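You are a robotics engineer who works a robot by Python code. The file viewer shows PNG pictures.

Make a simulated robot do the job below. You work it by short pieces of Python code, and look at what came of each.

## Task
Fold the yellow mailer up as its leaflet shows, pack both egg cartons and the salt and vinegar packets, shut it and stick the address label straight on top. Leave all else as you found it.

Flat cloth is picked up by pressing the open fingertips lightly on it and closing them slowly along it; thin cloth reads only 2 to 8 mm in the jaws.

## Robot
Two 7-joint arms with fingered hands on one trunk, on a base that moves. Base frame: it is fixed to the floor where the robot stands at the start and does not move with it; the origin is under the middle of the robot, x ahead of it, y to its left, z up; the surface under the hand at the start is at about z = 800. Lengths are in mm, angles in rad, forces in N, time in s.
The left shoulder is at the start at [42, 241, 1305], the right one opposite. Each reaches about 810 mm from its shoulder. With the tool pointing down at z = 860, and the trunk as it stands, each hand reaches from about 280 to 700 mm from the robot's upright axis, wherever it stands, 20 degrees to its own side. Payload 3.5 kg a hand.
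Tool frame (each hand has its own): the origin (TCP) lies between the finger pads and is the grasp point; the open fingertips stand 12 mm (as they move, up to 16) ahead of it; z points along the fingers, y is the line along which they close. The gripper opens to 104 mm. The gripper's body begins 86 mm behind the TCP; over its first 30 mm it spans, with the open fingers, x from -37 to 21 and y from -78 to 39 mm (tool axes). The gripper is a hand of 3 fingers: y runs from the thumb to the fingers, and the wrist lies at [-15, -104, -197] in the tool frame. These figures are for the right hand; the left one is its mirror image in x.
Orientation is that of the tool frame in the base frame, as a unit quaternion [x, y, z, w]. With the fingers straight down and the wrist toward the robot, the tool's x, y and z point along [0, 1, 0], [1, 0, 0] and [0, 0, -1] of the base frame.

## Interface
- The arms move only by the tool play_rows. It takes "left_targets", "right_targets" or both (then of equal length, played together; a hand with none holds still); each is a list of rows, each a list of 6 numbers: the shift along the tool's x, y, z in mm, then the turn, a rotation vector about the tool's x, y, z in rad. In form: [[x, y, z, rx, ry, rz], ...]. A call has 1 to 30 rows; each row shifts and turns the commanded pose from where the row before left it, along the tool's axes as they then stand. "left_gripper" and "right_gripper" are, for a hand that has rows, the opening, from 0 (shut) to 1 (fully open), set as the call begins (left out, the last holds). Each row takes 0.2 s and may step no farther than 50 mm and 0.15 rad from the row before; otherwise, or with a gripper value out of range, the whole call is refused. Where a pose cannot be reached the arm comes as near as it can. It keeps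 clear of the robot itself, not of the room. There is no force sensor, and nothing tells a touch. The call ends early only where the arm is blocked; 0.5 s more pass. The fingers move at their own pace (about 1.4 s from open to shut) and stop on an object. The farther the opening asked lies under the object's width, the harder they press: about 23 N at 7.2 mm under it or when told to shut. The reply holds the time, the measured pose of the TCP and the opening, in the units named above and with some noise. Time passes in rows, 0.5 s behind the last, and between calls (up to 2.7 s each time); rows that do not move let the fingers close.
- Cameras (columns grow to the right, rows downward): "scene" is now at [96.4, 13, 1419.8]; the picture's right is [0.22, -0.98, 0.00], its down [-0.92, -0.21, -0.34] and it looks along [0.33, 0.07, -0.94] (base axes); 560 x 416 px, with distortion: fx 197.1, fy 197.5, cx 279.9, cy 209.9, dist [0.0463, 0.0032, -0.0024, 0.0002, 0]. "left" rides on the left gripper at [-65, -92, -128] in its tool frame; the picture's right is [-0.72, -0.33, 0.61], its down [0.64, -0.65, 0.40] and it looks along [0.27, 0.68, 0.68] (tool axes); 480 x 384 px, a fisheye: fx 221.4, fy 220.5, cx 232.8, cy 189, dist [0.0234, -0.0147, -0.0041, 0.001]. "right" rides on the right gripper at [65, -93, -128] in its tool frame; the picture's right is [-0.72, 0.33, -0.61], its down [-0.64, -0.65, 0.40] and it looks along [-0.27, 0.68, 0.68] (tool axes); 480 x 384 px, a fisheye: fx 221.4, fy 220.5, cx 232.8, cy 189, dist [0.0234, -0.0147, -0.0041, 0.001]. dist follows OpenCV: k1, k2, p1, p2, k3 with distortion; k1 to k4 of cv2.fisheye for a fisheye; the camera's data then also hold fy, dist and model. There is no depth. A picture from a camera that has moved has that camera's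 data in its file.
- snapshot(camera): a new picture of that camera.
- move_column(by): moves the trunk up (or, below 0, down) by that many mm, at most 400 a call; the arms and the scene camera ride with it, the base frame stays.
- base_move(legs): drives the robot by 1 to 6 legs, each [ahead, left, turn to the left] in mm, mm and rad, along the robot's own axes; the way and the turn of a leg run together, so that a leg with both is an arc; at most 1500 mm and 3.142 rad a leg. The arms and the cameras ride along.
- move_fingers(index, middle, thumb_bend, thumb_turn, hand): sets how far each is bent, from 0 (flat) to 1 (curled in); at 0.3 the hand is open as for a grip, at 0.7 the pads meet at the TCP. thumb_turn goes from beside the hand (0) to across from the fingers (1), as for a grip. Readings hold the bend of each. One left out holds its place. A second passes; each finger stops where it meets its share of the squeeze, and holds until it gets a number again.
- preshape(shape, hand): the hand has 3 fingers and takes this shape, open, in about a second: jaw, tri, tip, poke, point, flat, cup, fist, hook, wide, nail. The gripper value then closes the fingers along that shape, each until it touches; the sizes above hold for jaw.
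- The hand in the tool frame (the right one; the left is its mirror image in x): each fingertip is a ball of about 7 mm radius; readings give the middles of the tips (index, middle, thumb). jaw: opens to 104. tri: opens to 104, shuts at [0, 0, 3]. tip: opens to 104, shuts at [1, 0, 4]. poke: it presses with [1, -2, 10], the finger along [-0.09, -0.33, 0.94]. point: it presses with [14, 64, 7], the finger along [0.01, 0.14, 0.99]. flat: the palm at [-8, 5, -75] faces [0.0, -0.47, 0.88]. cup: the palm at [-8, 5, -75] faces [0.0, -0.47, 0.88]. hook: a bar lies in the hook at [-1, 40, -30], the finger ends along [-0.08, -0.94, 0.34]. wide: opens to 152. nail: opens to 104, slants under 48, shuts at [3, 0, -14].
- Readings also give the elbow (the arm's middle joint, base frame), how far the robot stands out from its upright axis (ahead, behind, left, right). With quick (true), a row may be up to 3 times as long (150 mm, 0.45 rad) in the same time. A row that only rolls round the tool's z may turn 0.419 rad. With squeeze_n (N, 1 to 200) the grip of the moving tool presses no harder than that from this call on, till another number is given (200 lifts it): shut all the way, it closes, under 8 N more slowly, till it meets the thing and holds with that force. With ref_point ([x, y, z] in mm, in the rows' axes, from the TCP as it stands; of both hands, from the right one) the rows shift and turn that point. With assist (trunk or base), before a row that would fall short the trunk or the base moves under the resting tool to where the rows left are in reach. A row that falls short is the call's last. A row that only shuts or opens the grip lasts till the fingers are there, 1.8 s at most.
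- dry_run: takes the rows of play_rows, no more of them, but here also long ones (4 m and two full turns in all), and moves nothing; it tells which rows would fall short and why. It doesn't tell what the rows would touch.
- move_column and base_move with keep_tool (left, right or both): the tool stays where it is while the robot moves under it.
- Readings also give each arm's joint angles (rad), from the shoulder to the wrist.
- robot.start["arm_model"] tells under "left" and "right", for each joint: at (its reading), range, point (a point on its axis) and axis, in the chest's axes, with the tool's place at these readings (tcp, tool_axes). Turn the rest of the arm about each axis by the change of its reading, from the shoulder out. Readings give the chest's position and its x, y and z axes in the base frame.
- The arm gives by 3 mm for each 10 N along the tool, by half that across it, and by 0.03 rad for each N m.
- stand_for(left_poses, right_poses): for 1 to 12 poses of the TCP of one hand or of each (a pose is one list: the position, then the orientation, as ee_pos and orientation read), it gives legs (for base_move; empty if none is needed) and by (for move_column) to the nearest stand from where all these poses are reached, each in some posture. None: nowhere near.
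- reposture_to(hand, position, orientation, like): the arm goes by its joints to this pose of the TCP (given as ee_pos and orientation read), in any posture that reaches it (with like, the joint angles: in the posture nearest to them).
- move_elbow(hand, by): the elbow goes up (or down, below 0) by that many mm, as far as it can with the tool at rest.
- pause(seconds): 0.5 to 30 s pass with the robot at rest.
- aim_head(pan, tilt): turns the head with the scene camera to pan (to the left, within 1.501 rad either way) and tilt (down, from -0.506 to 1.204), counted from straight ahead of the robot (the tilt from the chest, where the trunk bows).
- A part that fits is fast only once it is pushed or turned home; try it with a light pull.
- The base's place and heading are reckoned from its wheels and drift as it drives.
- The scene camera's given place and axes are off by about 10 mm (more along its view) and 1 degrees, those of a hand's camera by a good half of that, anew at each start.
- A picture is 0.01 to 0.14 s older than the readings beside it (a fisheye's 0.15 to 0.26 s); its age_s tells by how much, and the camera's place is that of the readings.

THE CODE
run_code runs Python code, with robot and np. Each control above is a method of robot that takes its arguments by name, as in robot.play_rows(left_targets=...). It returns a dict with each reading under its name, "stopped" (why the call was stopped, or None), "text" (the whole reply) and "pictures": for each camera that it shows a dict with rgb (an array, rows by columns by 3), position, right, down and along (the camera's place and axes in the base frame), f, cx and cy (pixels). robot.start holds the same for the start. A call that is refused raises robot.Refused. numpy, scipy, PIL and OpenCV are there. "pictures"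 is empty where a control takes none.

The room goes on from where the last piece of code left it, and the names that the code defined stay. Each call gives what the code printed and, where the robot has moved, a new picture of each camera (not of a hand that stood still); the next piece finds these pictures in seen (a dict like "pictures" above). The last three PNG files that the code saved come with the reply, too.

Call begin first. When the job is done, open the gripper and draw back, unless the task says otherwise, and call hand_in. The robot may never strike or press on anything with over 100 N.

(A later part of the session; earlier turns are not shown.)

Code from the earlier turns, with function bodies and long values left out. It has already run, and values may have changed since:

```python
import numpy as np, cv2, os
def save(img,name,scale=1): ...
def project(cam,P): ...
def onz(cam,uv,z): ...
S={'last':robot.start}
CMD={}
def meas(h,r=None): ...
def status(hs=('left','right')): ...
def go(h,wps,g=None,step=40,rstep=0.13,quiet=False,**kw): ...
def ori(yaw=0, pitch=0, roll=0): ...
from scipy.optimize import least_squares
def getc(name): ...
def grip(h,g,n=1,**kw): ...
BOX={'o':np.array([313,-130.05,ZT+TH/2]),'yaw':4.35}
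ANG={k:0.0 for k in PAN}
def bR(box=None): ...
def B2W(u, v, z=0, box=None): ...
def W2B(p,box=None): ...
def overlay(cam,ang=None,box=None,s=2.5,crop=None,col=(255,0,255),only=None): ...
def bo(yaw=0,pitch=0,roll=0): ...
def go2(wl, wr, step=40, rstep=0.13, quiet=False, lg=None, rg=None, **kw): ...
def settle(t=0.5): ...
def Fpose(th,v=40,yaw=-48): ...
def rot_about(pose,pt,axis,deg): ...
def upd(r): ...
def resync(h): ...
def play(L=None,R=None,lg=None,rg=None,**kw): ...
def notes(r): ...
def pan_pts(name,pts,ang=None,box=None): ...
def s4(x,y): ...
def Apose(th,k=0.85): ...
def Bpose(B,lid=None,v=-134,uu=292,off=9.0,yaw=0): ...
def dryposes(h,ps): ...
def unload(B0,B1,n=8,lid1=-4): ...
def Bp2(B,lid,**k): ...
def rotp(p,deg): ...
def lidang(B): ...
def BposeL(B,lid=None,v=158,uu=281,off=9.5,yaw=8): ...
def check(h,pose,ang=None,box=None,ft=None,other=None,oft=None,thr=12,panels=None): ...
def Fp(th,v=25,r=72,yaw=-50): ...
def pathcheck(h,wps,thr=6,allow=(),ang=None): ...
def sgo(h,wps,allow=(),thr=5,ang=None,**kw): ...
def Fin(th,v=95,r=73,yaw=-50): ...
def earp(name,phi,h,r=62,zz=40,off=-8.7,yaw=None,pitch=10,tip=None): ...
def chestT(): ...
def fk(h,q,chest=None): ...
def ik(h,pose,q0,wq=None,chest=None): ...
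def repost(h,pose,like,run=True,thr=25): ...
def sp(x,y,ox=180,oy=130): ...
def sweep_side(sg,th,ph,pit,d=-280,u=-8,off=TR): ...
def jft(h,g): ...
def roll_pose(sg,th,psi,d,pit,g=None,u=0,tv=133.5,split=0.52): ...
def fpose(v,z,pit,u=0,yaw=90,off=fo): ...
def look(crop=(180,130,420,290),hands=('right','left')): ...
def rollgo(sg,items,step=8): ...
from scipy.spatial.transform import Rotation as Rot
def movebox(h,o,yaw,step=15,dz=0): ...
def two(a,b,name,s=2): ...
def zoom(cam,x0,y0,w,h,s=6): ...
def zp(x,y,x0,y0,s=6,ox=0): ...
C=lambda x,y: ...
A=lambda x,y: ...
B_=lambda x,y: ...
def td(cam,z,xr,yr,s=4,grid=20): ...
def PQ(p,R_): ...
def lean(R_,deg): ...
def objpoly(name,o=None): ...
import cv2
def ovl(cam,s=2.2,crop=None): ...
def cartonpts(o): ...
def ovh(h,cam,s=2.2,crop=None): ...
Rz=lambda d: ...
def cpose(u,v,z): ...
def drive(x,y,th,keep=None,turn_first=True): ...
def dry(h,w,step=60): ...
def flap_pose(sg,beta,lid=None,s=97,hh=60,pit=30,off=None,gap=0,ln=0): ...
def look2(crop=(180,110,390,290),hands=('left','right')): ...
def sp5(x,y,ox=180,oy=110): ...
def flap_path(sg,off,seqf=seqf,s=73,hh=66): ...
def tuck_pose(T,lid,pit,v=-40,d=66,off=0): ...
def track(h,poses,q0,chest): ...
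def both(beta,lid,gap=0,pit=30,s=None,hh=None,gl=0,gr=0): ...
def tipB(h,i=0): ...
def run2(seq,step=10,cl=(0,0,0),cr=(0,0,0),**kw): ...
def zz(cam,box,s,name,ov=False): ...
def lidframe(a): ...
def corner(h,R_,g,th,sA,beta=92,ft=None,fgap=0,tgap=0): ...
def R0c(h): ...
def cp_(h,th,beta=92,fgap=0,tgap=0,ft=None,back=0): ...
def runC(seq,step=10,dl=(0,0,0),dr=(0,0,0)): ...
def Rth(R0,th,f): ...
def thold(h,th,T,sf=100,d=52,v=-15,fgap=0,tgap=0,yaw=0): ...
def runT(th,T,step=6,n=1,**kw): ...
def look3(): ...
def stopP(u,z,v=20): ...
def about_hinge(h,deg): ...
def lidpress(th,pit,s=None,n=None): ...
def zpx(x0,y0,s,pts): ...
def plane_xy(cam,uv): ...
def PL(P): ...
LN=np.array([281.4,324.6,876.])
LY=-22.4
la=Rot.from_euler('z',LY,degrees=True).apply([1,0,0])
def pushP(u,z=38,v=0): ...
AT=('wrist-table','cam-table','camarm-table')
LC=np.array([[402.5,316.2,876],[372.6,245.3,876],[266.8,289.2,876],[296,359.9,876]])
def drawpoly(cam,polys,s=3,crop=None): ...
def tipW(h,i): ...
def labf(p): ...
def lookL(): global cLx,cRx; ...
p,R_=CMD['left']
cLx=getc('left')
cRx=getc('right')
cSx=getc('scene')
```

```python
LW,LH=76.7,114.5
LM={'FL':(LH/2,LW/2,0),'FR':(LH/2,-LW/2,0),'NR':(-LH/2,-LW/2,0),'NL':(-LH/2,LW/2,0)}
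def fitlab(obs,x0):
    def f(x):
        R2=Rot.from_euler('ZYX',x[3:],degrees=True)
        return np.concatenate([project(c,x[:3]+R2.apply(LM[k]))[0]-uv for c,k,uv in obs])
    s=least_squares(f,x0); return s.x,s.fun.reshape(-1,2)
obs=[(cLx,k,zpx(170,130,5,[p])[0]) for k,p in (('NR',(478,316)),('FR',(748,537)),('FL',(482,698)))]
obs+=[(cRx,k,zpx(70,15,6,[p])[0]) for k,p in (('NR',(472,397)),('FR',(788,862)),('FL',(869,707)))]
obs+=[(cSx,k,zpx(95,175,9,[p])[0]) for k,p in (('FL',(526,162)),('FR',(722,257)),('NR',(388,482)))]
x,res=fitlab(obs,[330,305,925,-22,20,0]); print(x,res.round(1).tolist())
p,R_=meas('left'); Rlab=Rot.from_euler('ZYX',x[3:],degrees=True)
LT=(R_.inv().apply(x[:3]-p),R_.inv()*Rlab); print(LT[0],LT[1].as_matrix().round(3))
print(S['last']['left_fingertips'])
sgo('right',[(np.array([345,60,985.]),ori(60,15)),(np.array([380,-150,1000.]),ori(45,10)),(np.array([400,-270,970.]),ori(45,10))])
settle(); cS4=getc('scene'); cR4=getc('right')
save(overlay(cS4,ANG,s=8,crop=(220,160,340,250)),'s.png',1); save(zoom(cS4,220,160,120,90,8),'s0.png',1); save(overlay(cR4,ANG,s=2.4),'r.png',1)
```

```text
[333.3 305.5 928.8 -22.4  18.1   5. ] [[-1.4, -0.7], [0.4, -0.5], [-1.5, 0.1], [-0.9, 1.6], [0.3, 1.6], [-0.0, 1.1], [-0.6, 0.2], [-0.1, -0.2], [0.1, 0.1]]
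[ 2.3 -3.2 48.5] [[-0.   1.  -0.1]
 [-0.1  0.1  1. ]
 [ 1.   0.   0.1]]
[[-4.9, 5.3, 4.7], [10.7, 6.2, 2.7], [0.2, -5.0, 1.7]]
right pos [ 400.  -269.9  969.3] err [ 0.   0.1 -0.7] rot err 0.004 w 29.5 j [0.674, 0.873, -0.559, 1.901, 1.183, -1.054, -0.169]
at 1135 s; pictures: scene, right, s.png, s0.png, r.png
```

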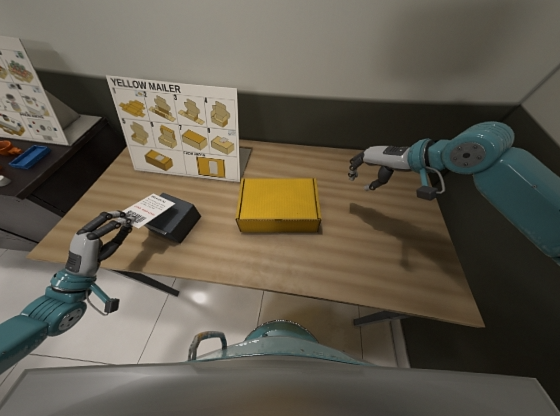

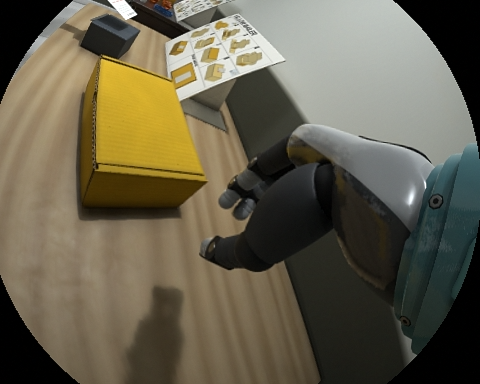

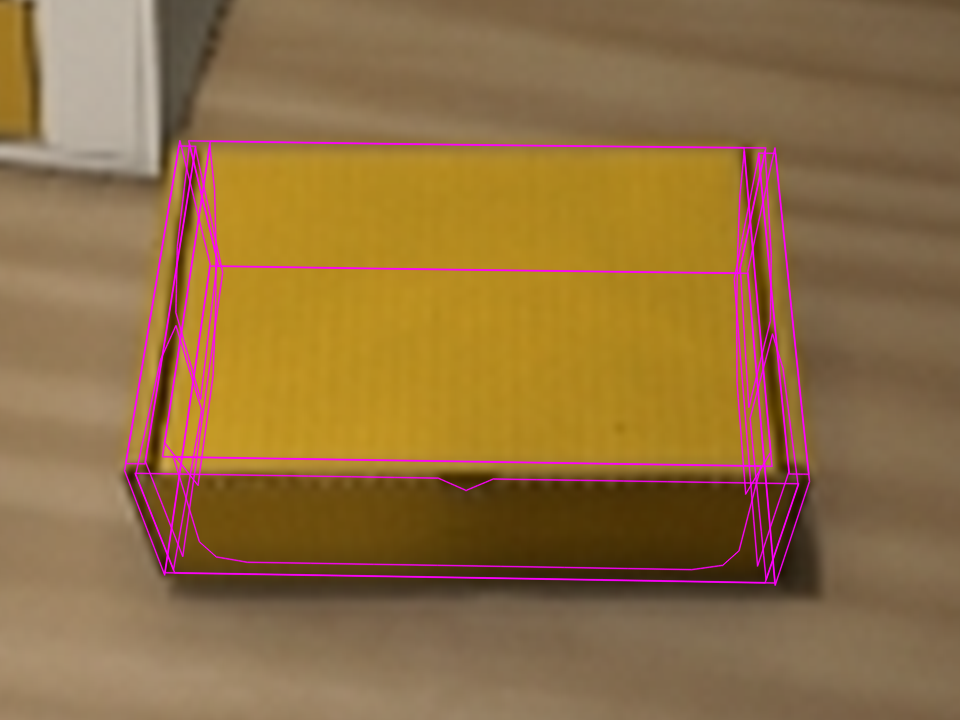

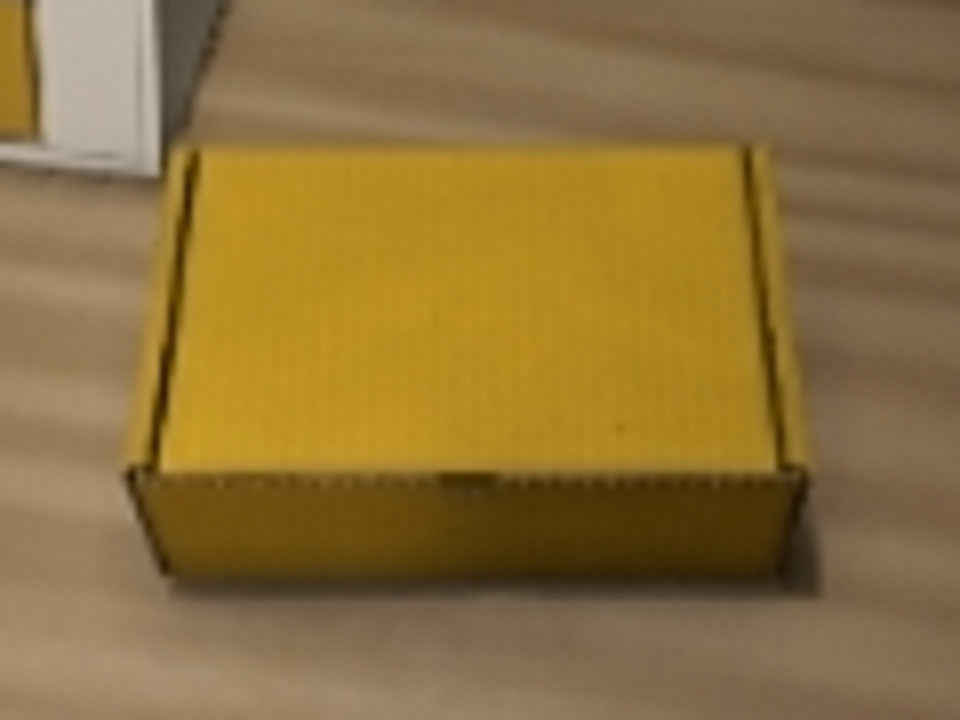

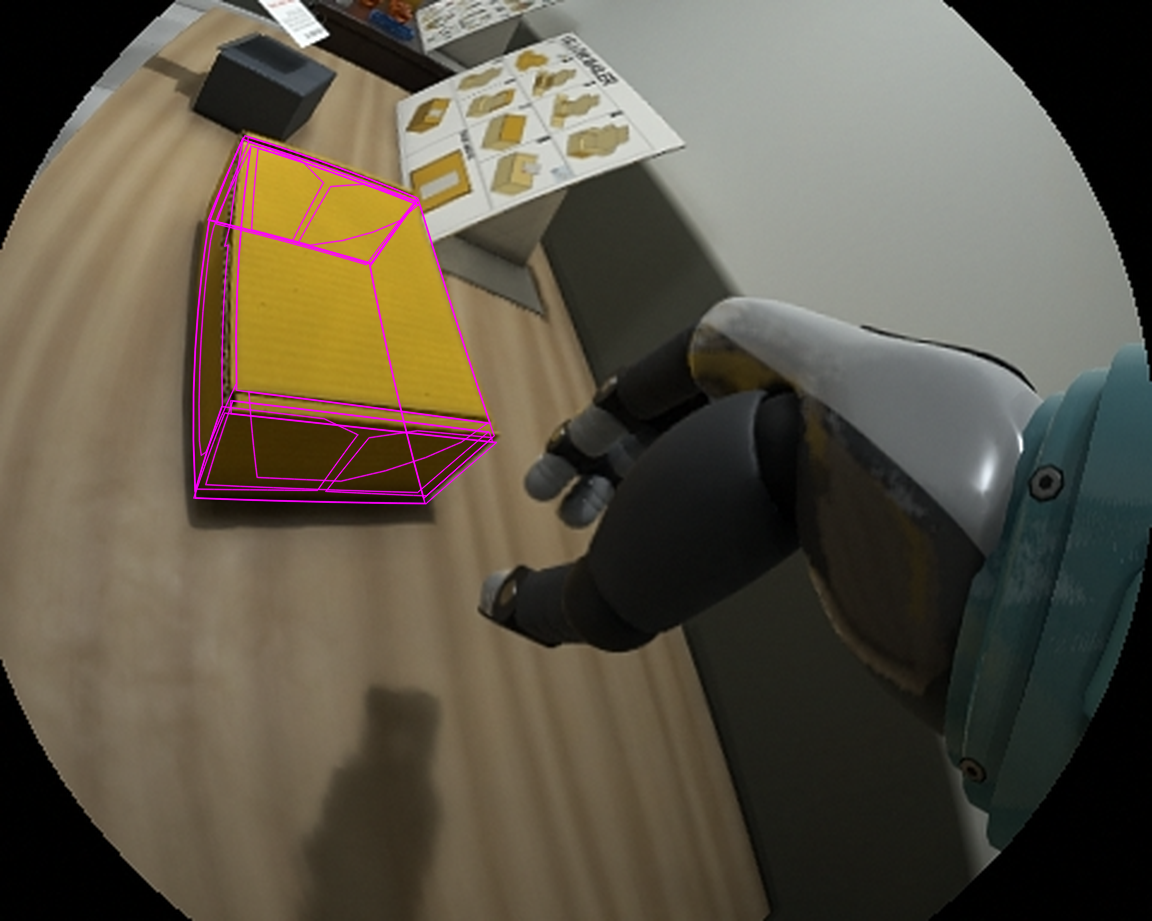

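```python
def boxview(cam,z=87.5,s=3.6,ur=(-110,110),vr=(-145,145),polys=()):
    U,V=np.meshgrid(np.arange(ur[1],ur[0],-1/s),np.arange(vr[1],vr[0],-1/s),indexing='ij')
    o=B2W(0,0,z); ex=bR(BOX).apply([1,0,0]); ey=bR(BOX).apply([0,1,0])
    uv=project(cam,o+U.reshape(-1,1)*ex+V.reshape(-1,1)*ey).astype(np.float32)
    im=np.ascontiguousarray(cv2.remap(cam['rgb'],uv[:,0].reshape(U.shape),uv[:,1].reshape(U.shape),cv2.INTER_CUBIC))
    for Pn in polys:
        pts=np.array([((vr[1]-v)*s,(ur[1]-u)*s) for u,v in Pn]); cv2.polylines(im,[np.round(pts*8).astype(np.int32)],True,(255,0,255),1,cv2.LINE_AA,3)
    return im
rect=lambda u0,u1,v0,v1:[(u0,v0),(u0,v1),(u1,v1),(u1,v0)]
TG=rect(-LH/2,LH/2,-19.7-LW/2,-19.7+LW/2)
save(boxview(cS4,polys=[rect(-82,80.5,-125.5,125.5),rect(-78,80.5,-114,114),TG]),'s.png',1)
save(boxview(cR4,polys=[rect(-82,80.5,-125.5,125.5),rect(-78,80.5,-114,114),TG]),'r.png',1)
for q in zpx(220,160,8,[(170,147),(771,146),(809,470),(126,468),(196,152),(152,468),(746,150),(785,468)]): print(W2B(onz(cS4,q[None],887.5)[0]))
```

```text
[ 73.3 126.5  87.5]
[  77.9 -122.    87.5]
[ -77.3 -123.7   87.5]
[-80.9 122.5  87.5]
[ 70.8 115.4  87.5]
[-80.7 113.2  87.5]
[  75.6 -111.5   87.5]
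[ -76.6 -115.2   87.5]
at 1135 s; pictures: s.png, r.png
```

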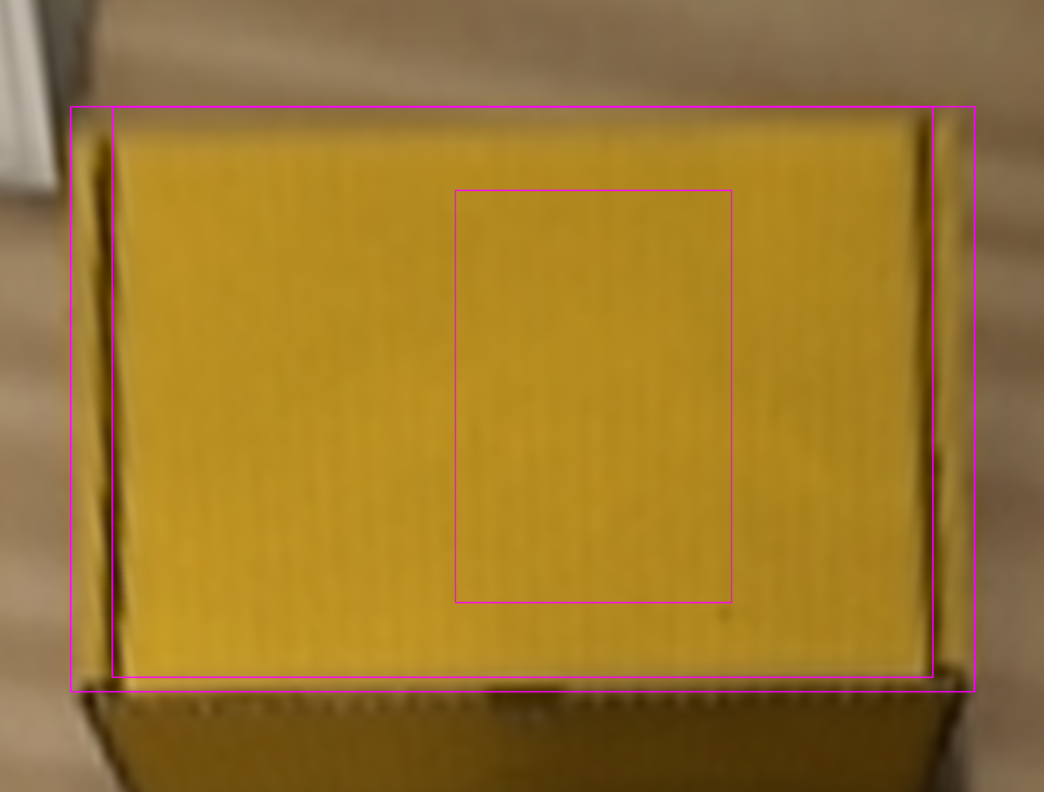

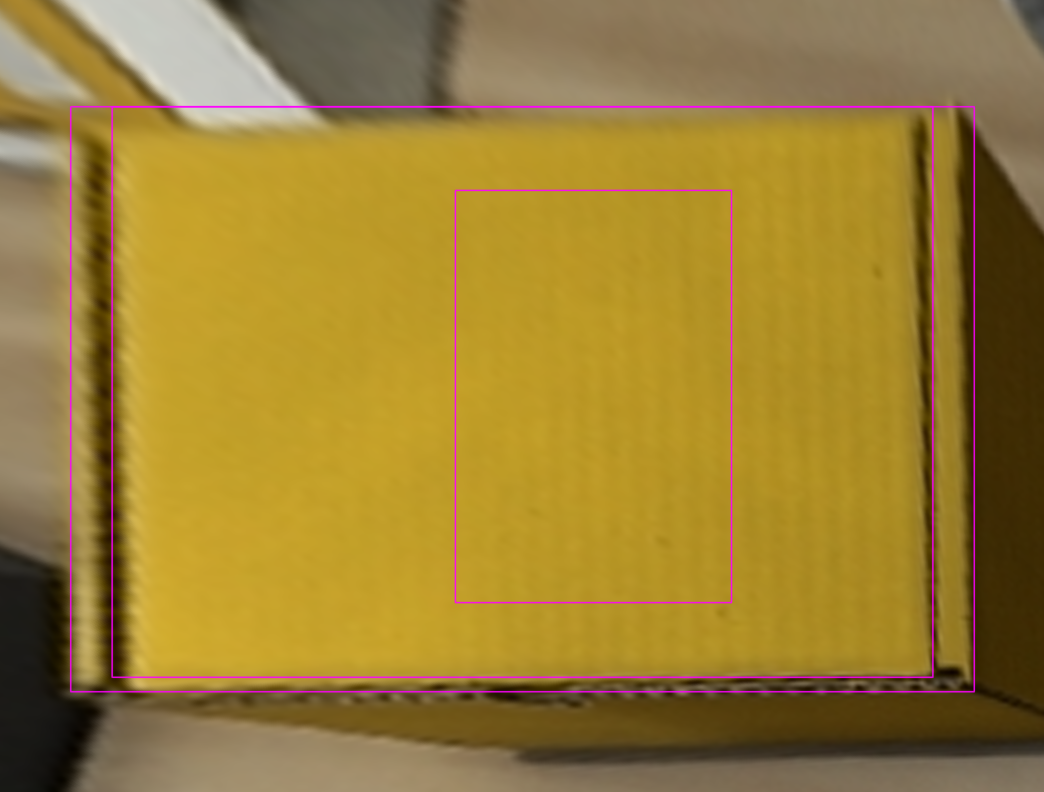

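```python
BOX['o']=B2W(-2.8,1.0,1.4); BOX['yaw']=0.5; print(BOX, W2B(BOX['o']))
ZL=86.3
def labpose(tilt,dz,du=0,dv=0,dyaw=0):
    Rl=Rot.from_euler('ZYX',[BOX['yaw']+dyaw,tilt,0],degrees=True)
    far=B2W(LH/2+du,-19.7+dv,ZL+dz); return far-Rl.apply([LH/2,0,0]),Rl
def hand_for(Lp): 
    Rh=Lp[1]*LT[1].inv(); return (Lp[0]-Rh.apply(LT[0]),Rh)
def labpoly(P=None):
    p,R_=P or meas('left'); c=p+R_.apply(LT[0]); Rl=R_*LT[1]
    return np.array([c+Rl.apply(LM[k]) for k in ('FL','FR','NR','NL')])
H1=hand_for(labpose(22,15)); print(W2B(H1[0]))
p,R_=CMD['left']
wc=[(p+[0,0,25],R_),(H1[0]+[-20,190,45],ori(-10,70)),(H1[0]+[0,0,35],H1[1]),H1]
print(pathcheck('left',wc,thr=10,allow=AT)); print(dry('left',wc+[hand_for(labpose(22,0)),(H1[0]+[-50,0,-30],bo(0,62))]))
```

```text
{'o': array([407.5, -47.3, 801.4]), 'yaw': 0.5} [0.  0.  1.4]
[-40.7 -22.2 141.4]
{}
ok
at 1135 s; pictures: scene
```

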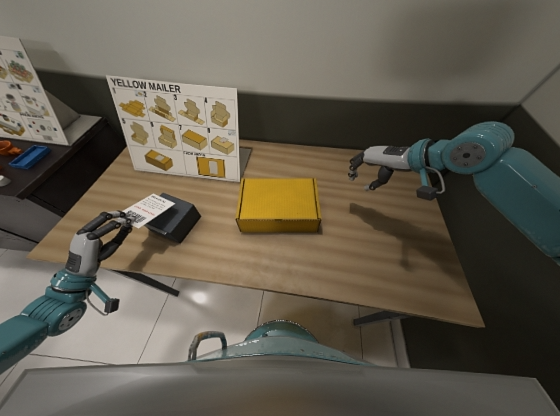

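```python
go('left',wc[:3],step=25,rstep=0.08); go('left',[H1+(10,)])
RP=bo(82.6,0)
sgo('right',[(B2W(33,-130,150),RP)])
settle()
cLx=getc('left'); cRx=getc('right'); cSx=getc('scene')
TGW=np.array([B2W(u,v,ZL) for u,v in TG]); LIDW=np.array([B2W(u,v,ZL) for u,v in rect(-77,79,-112.5,112.5)])
save(drawpoly(cSx,[labpoly(),TGW,LIDW],s=9,crop=(225,165,335,260)),'s.png',1)
save(drawpoly(cRx,[labpoly(),TGW,LIDW],s=4,crop=(40,60,310,330)),'r.png',1)
save(drawpoly(cLx,[labpoly(),TGW,LIDW],s=4.5,crop=(150,130,380,340)),'l.png',1)
print(S['last']['left_elbow'])
```

```text
left pos [366.  -70.9 977. ] err [-1.  -1.   0.6] rot err 0.005 w 0.9 j [0.288, 0.066, -1.112, 1.635, 1.456, 1.197, -1.447]
left pos [366.9 -70.6 941.5] err [-0.1 -0.7  0.1] rot err 0.007 w 0.9 j [0.298, 0.061, -1.143, 1.499, 1.419, 1.243, -1.318]
right pos [ 441.1 -175.8  949.9] err [-0.5  1.2 -0.1] rot err 0.012 w 29.5 j [1.096, 0.426, -0.815, 1.25, 1.414, -1.408, -0.901]
[23.4, 178.2, 942.5]
at 1144 s; pictures: scene, right, left, s.png, r.png, l.png
```

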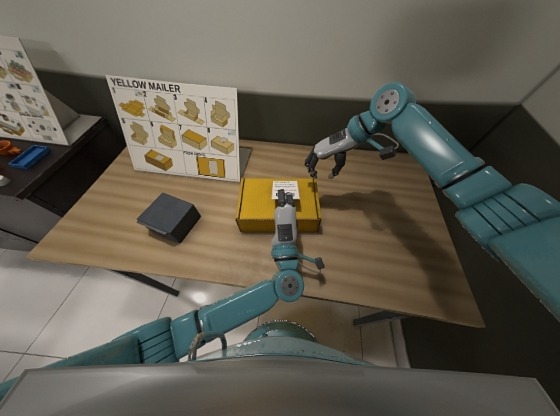

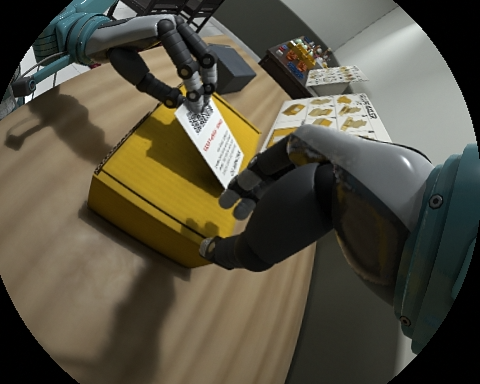

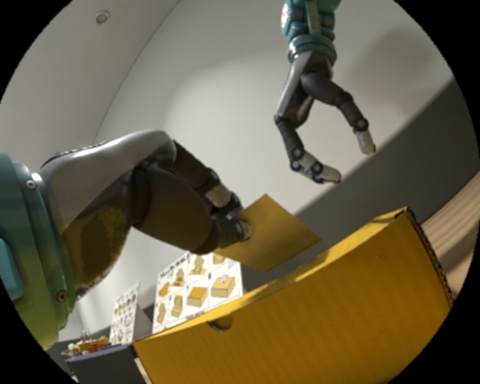

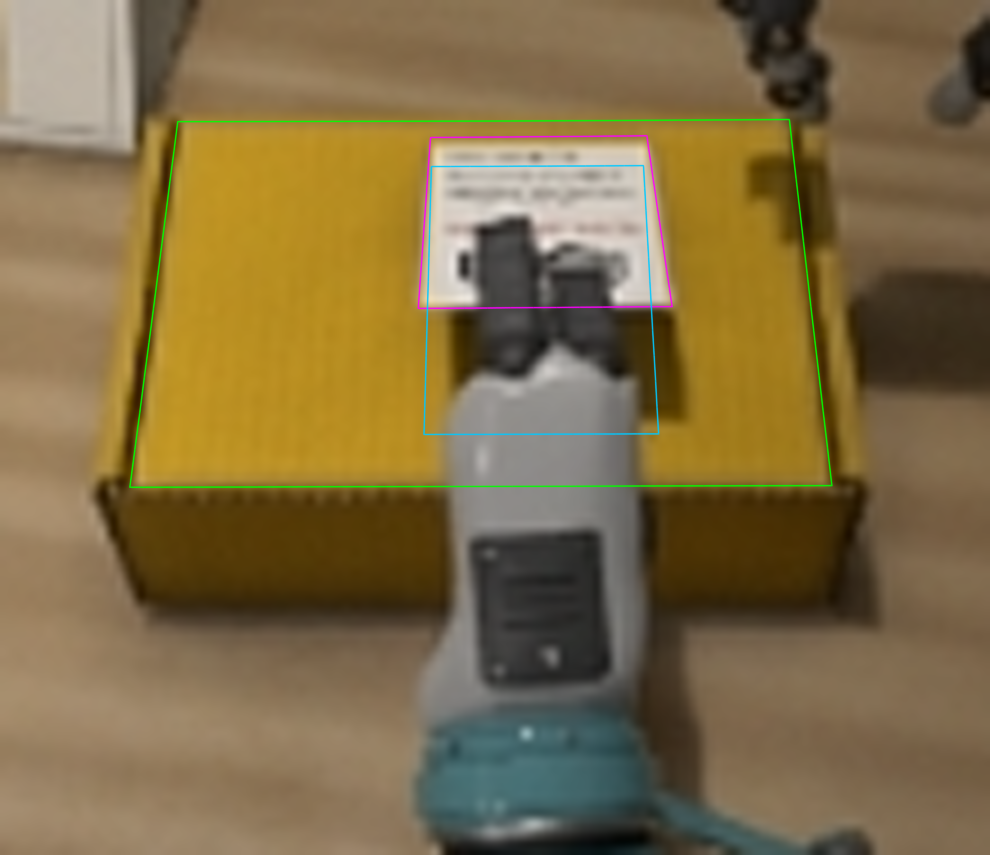

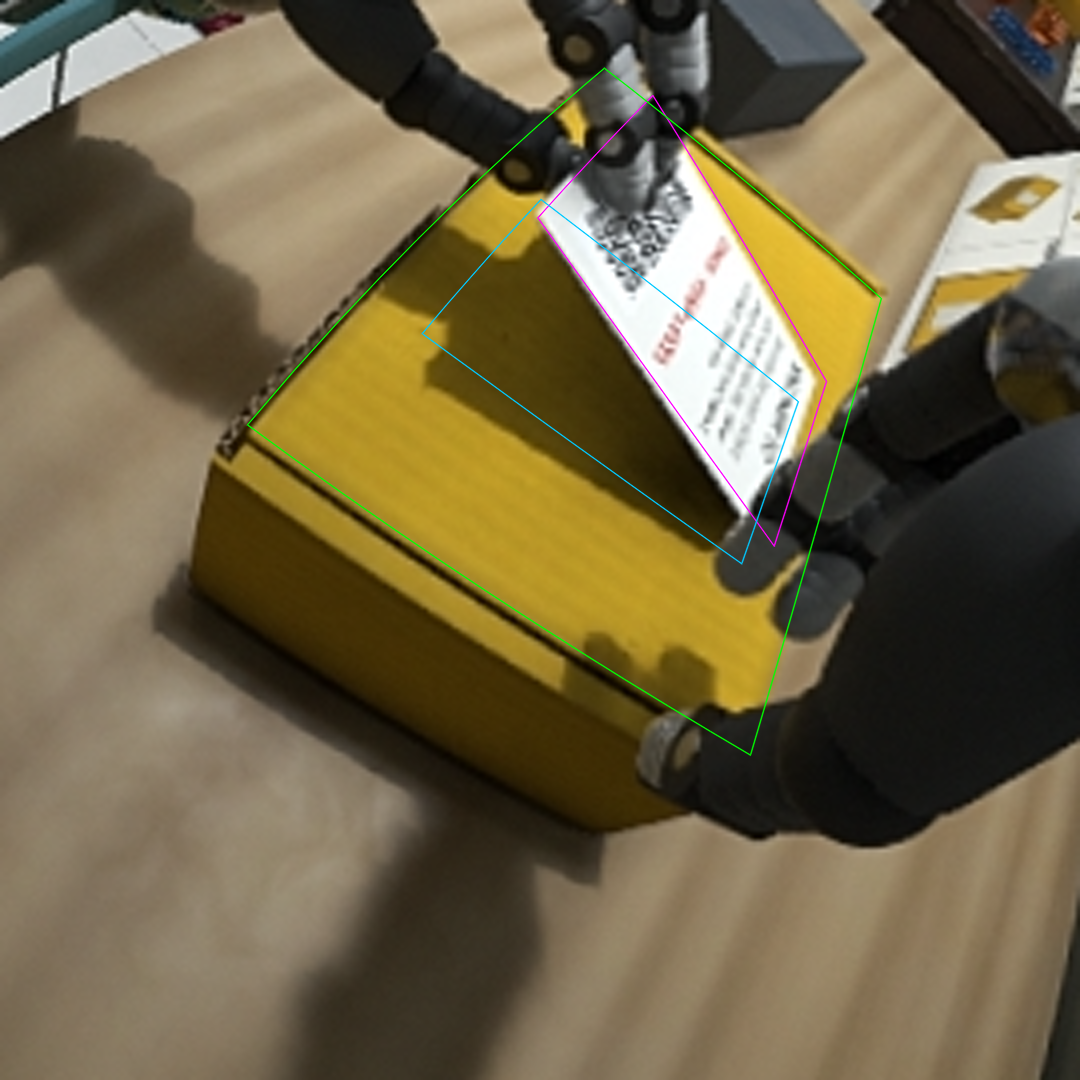

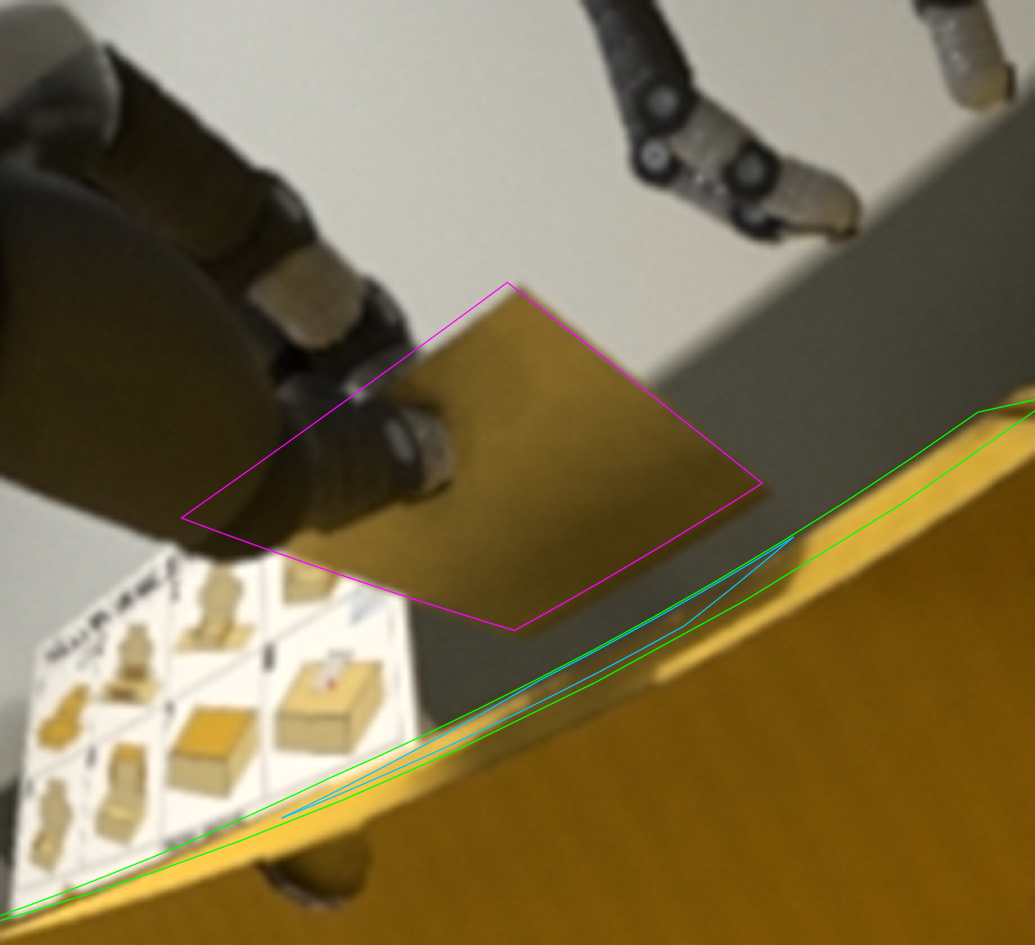

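```python
Rh=H1[1]; pin=np.array([0,0,3.3])
q=LT[1].inv().apply(pin-LT[0]); print(q); dpin=LH/2-q[0]
def pinchpose(t,dz=0,R2=None,du=0):
    R2=R2 or Rh; Rl=Rot.from_euler('ZYX',[BOX['yaw'],t,0],degrees=True)
    far=B2W(LH/2+du,-19.7+0.7,ZL+dz); return (far+Rl.apply([-dpin,q[1],q[2]])-R2.apply(pin),R2)
print(pinchpose(22,15)[0],H1[0])
go('left',[pinchpose(22,3)+(4,)])
settle(); cRx=getc('right'); save(drawpoly(cRx,[labpoly(),TGW,LIDW],s=4,crop=(40,60,310,330)),'r0.png',1)
go('left',[pinchpose(t,0)+(3,) for t in (22,18,14,11.5)])
settle(); cRx=getc('right'); cSx=getc('scene'); cLx=getc('left')
def labplan(t):
    c,Rl=labpose(t,0); return np.array([c+Rl.apply(LM[k]) for k in ('FL','FR','NR','NL')])
save(drawpoly(cRx,[labplan(11.5),TGW,LIDW],s=4,crop=(40,60,310,330)),'r.png',1)
save(drawpoly(cSx,[labplan(11.5),TGW,LIDW],s=9,crop=(225,165,335,260)),'s.png',1)
print([tipB('left',i) for i in range(3)])
```

```text
[-45.3  -2.5   0.7]
[367.  -69.2 941.4] [367.  -69.9 941.4]
left pos [366.8 -69.8 928.8] err [-0.2 -0.6 -0.6] rot err 0.005 w 0.9 j [0.298, 0.056, -1.147, 1.454, 1.405, 1.253, -1.276]
left pos [360.2 -70.9 909.2] err [-1.3 -1.7  0.7] rot err 0.005 w 0.8 j [0.288, 0.045, -1.159, 1.377, 1.372, 1.281, -1.206]
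[array([-41.1, -27.5, 113.3]), array([-43.4, -11.9, 113.5]), array([-47.5, -23.4, 102.4])]
at 1148 s; pictures: scene, left, r0.png, r.png, s.png
```

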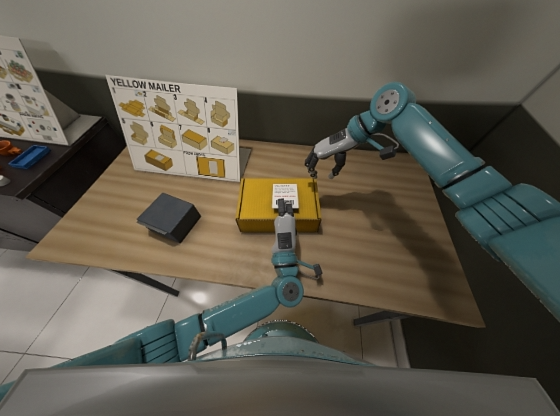

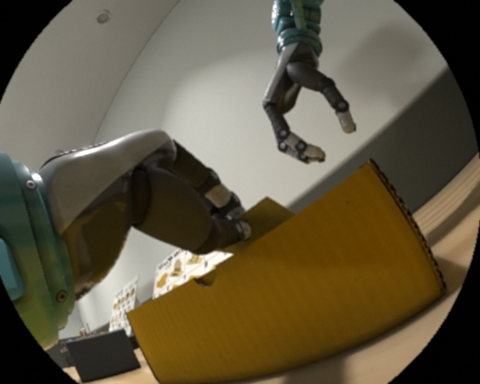

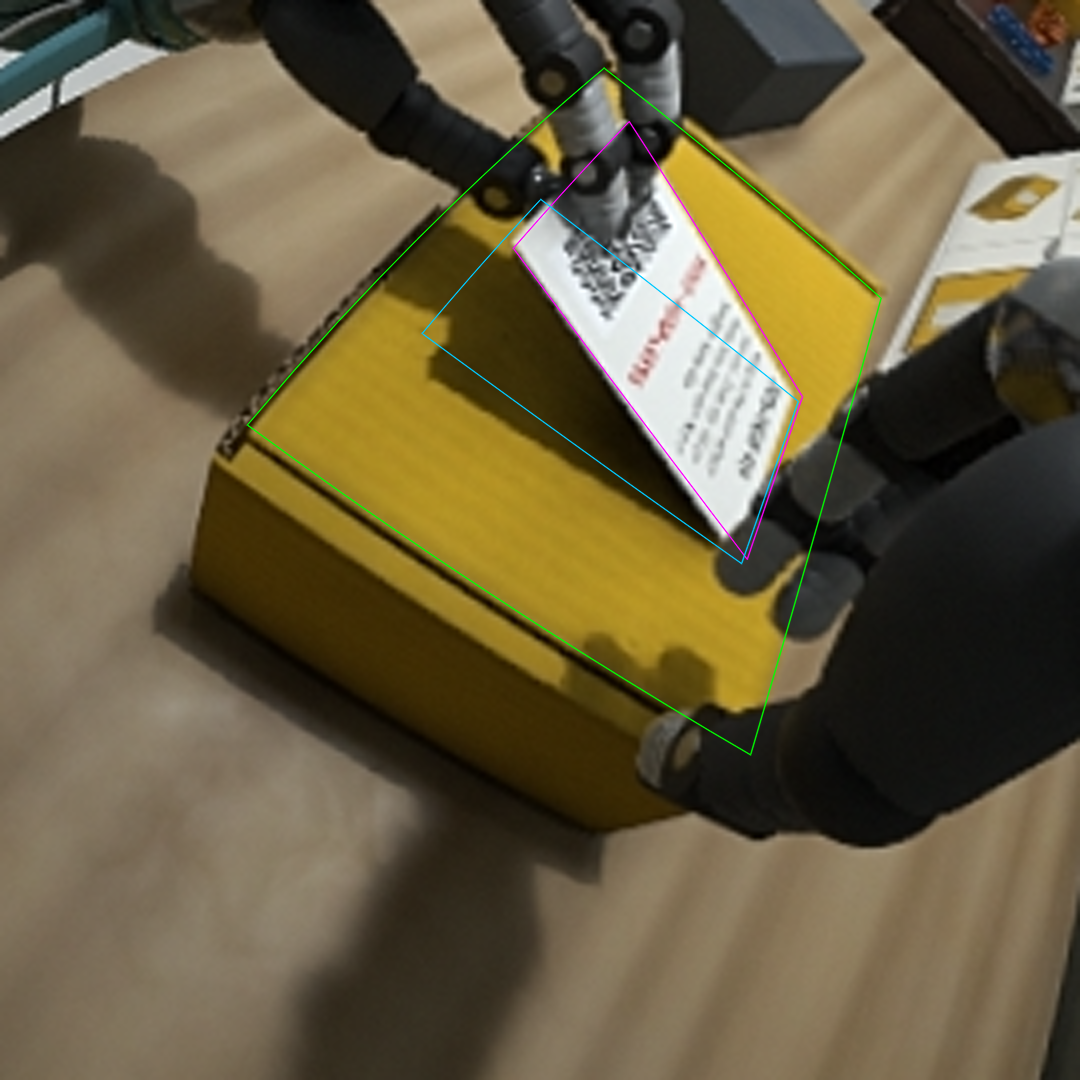

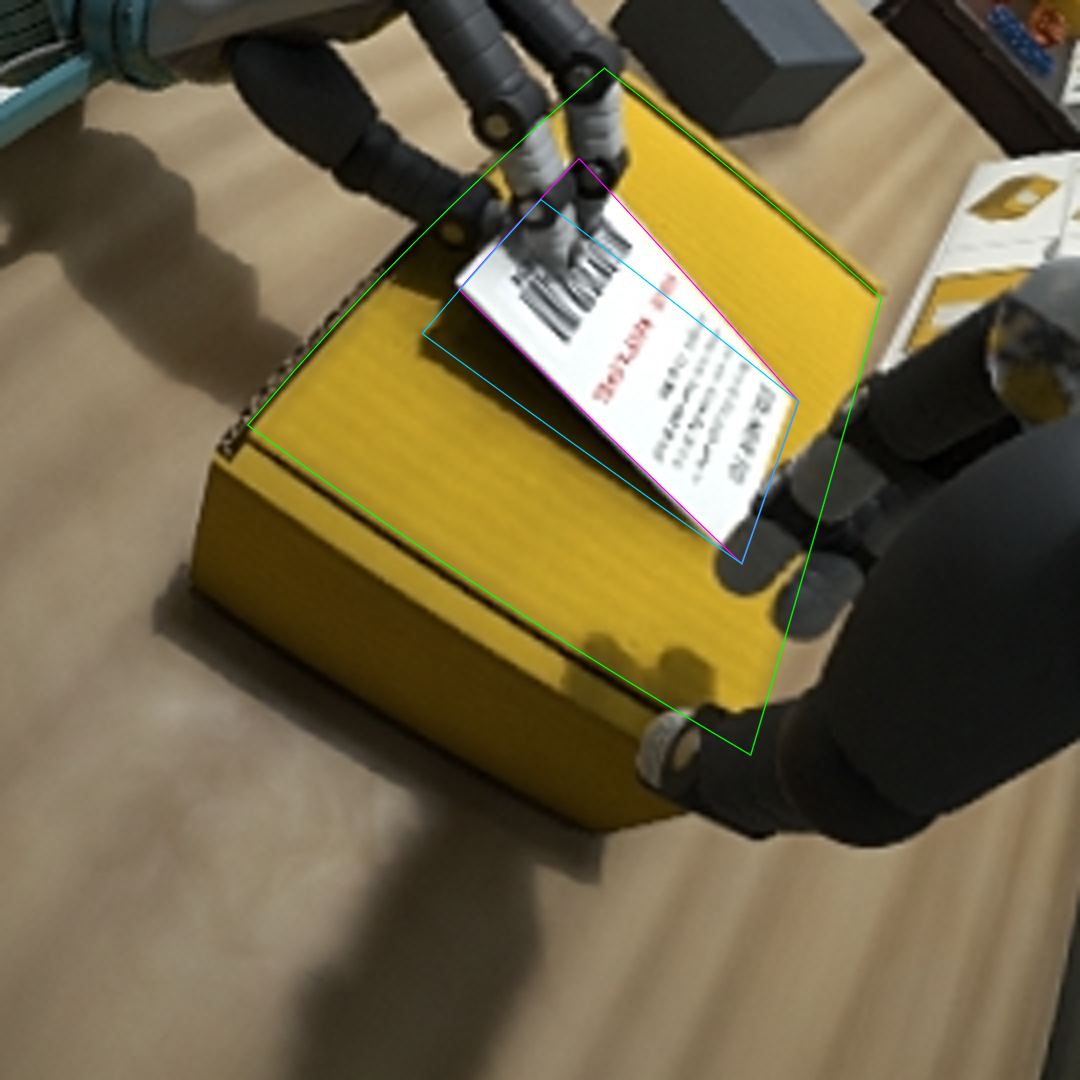

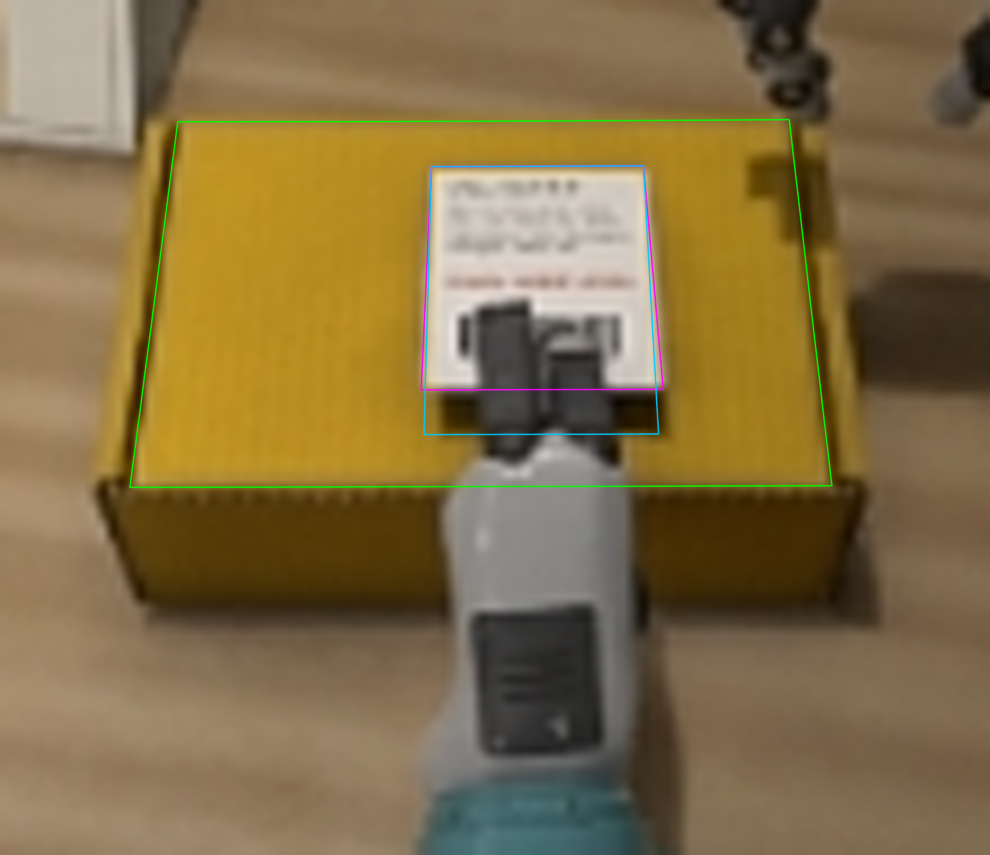

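```python
go('left',[(pinchpose(9.5,0)[0]+[1.2,1.2,0],Rh,2)])
ftR=np.array(S['last']['right_fingertips']); print(ftR)
dv_=ftR[0]-ftR[2]; yw=90-np.degrees(np.arctan2(dv_[0],dv_[1])); pt_=np.degrees(np.arctan2(dv_[2],dv_[1])); RP=bo(yw,pt_); mid_=(ftR[0]+ftR[2])/2
def pressP(u,z,v=-19.7): return (B2W(u,v,z)-RP.apply(mid_),RP)
print(yw,pt_,[W2B(pressP(37,95)[0]+RP.apply(f)) for f in ftR],check('right',pressP(37,95),other=CMD['left'],thr=3))
sgo('right',[pressP(37,125),pressP(38,104)+(8,)])
print([tipB('right',i) for i in range(3)])
e=(tipB('right',0)+tipB('right',2))/2-[38,-19.7,104]; print(e)
go('right',[pressP(38-e[0],95-e[2],-19.7-e[1])+(2,)])
settle(); print([tipB('right',i) for i in range(3)],[tipB('left',i) for i in range(3)])
cRx=getc('right'); cSx=getc('scene')
save(drawpoly(cRx,[labplan(9.5),TGW,LIDW],s=3.6,crop=(30,30,330,330)),'r.png',1)
save(drawpoly(cSx,[labplan(9.5),TGW,LIDW],s=9,crop=(225,165,335,260)),'s.png',1)
```

```text
left pos [362.3 -68.4 906.7] err [ 0.3 -0.4  1.7] rot err 0.007 w 0.7 j [0.29, 0.045, -1.159, 1.365, 1.37, 1.283, -1.194]
[[  5.9  22.    4. ]
 [-11.8  21.9   4.2]
 [  0.2 -23.    3.3]]
82.78097917513034 0.8911958034924975 [array([37.,  3., 95.]), array([54.5,  0.7, 94.8]), array([ 37. , -42.4,  95. ])] {'mid3-lid': 0.9, 'th3-lid': 1.2, 'idx3-lid': 1.2}
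right pos [446.3 -64.4 907.2] err [-2.5  2.1 -0.5] rot err 0.005 w 29.6 j [1.093, 0.155, -0.892, 1.045, 1.286, -1.251, -0.873]
[array([ 35.5,   5.2, 103.6]), array([ 53. ,   2.9, 103.4]), array([ 35.6, -40.2, 103.5])]
[-2.4  2.2 -0.4]
right pos [448.1 -66.9 902.6] err [-3.1  1.8  3.5] rot err 0.002 w 31.2 j [1.094, 0.148, -0.89, 1.016, 1.288, -1.246, -0.895]
[array([37.3,  2.9, 99.1]), array([54.8,  0.6, 98.9]), array([ 36.5, -42.6,  99. ])] [array([-40. , -26.9, 110.3]), array([-41.5,  -9.4, 110.9]), array([-45.7, -20.8,  99.8])]
at 1152 s; pictures: scene, right, left, r.png, s.png
```

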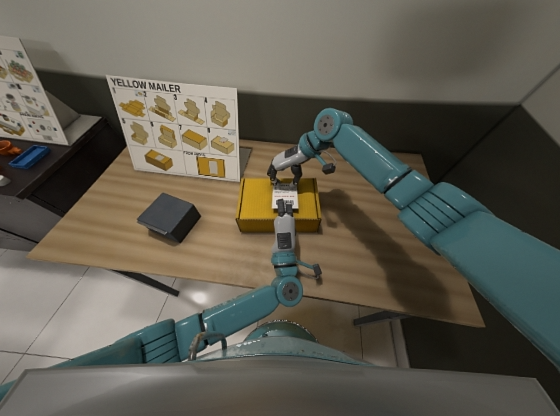

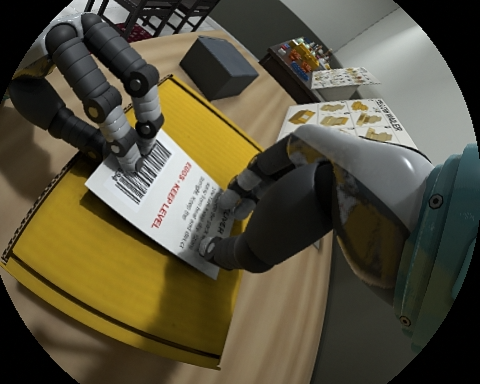

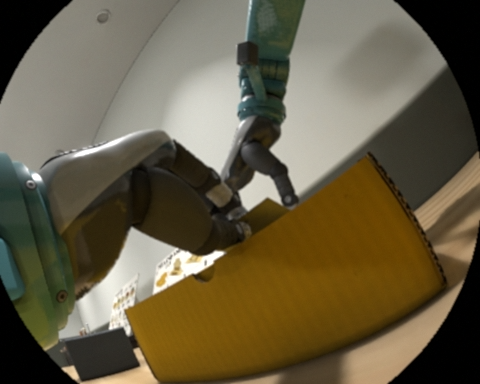

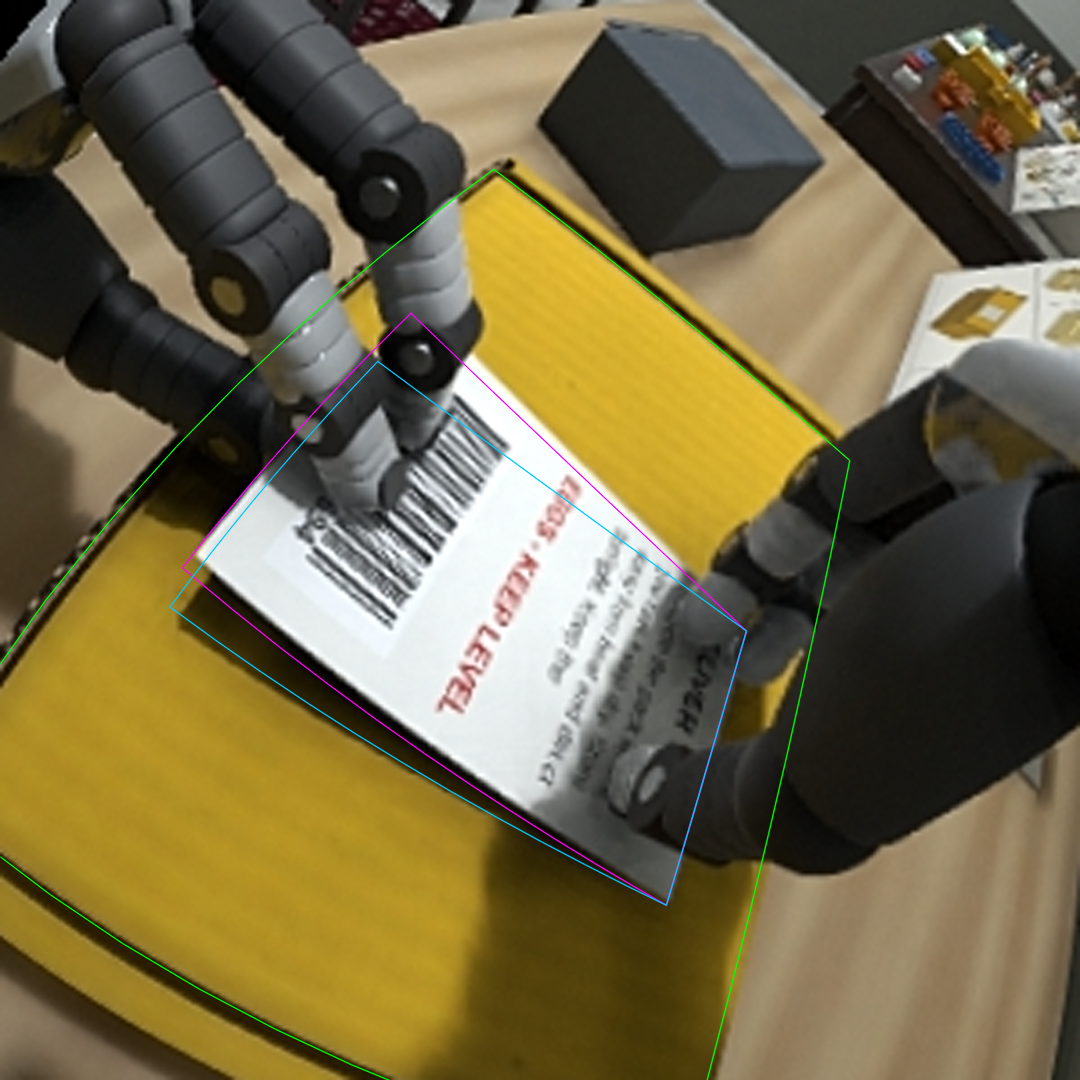

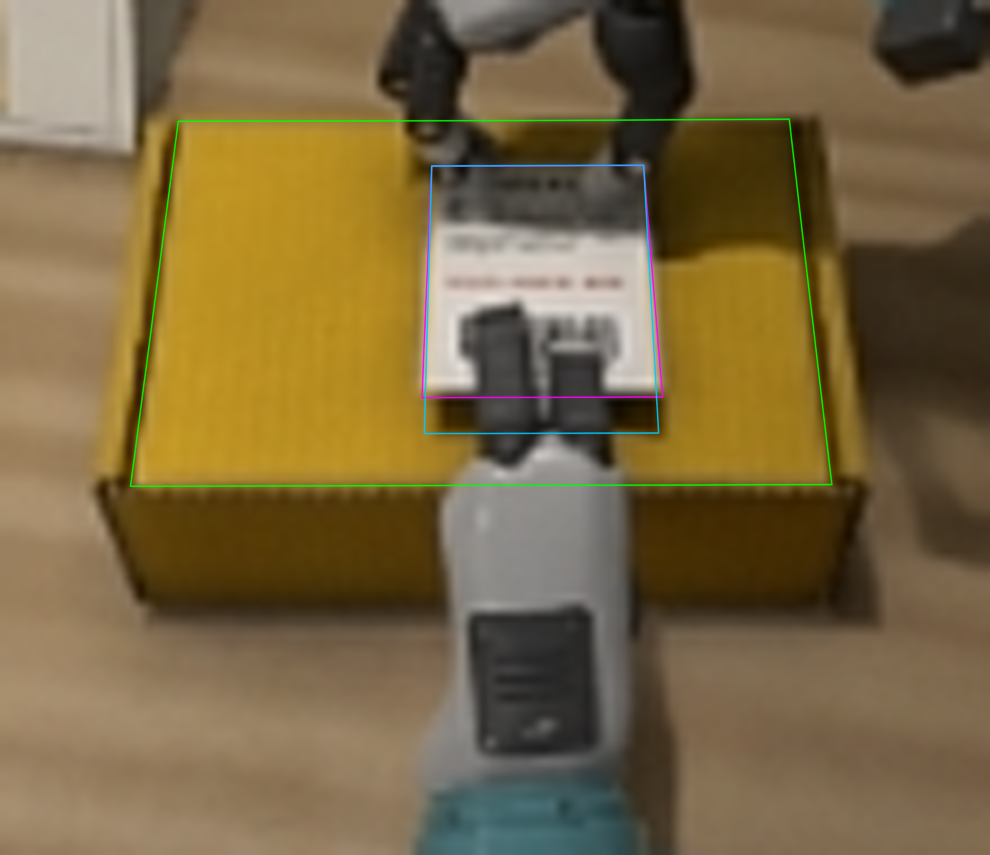

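```python
print({k:v for k,v in S['last'].items() if 'bend' in k or 'finger' in k})
r=upd(robot.move_fingers(index=0.55,middle=0.55,hand='left'))
print([tipB('left',i) for i in range(3)])
pl,Rl_=CMD['left']; pr,Rr_=CMD['right']
ex=bR(BOX).apply([1,0,0])
go2([(pl-ex*8+[0,0,1.5],Rl_,2),(pl-ex*24+[0,0,1.5],Rl_,2),(pl-ex*32+[0,0,2],Rl_,4)],[(pr,Rr_,2),(pr+[0,0,-2.5],Rr_,2),(pr+[0,0,-2.5],Rr_,4)])
settle(); print([tipB('right',i) for i in range(3)],[tipB('left',i) for i in range(3)])
cRx=getc('right'); cSx=getc('scene')
save(drawpoly(cRx,[TGW,LIDW],s=3.6,crop=(0,30,300,330)),'r.png',1)
save(drawpoly(cSx,[TGW,LIDW],s=9,crop=(225,165,335,260)),'s.png',1)
```

```text
{'left_bend': [0.71, 0.7, 0.7, 1.0], 'left_fingertips': [[-6.8, 4.5, 4.1], [10.7, 6.2, 2.7], [0.4, -6.7, 2.1]], 'right_bend': [0.58, 0.58, 0.57, 1.0], 'right_fingertips': [[5.9, 22.0, 4.0], [-11.8, 21.9, 4.2], [0.9, -23.3, 3.5]]}
[array([-35.8, -26.1, 118.3]), array([-36.4,  -8.2, 124.1]), array([-45.6, -21.9,  98. ])]
left pos [330.  -69.3 907.9] err [ 0.  -1.   0.9] rot err 0.005 w 18.4 j [0.234, 0.072, -1.201, 1.436, 1.347, 1.326, -1.232]
right pos [448.4 -67.1 897.9] err [-2.8  1.6  1.3] rot err 0.005 w 31.5 j [1.087, 0.145, -0.892, 1.004, 1.286, -1.239, -0.908]
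[array([37.5,  3. , 94. ]), array([55. ,  0.2, 93.9]), array([ 37.8, -43.3,  94.7])] [array([-65.9, -24.5, 131.8]), array([-65.8,  -8. , 131.1]), array([-78.3, -21.7, 101.5])]
at 1157 s; pictures: scene, right, left, r.png, s.png
```

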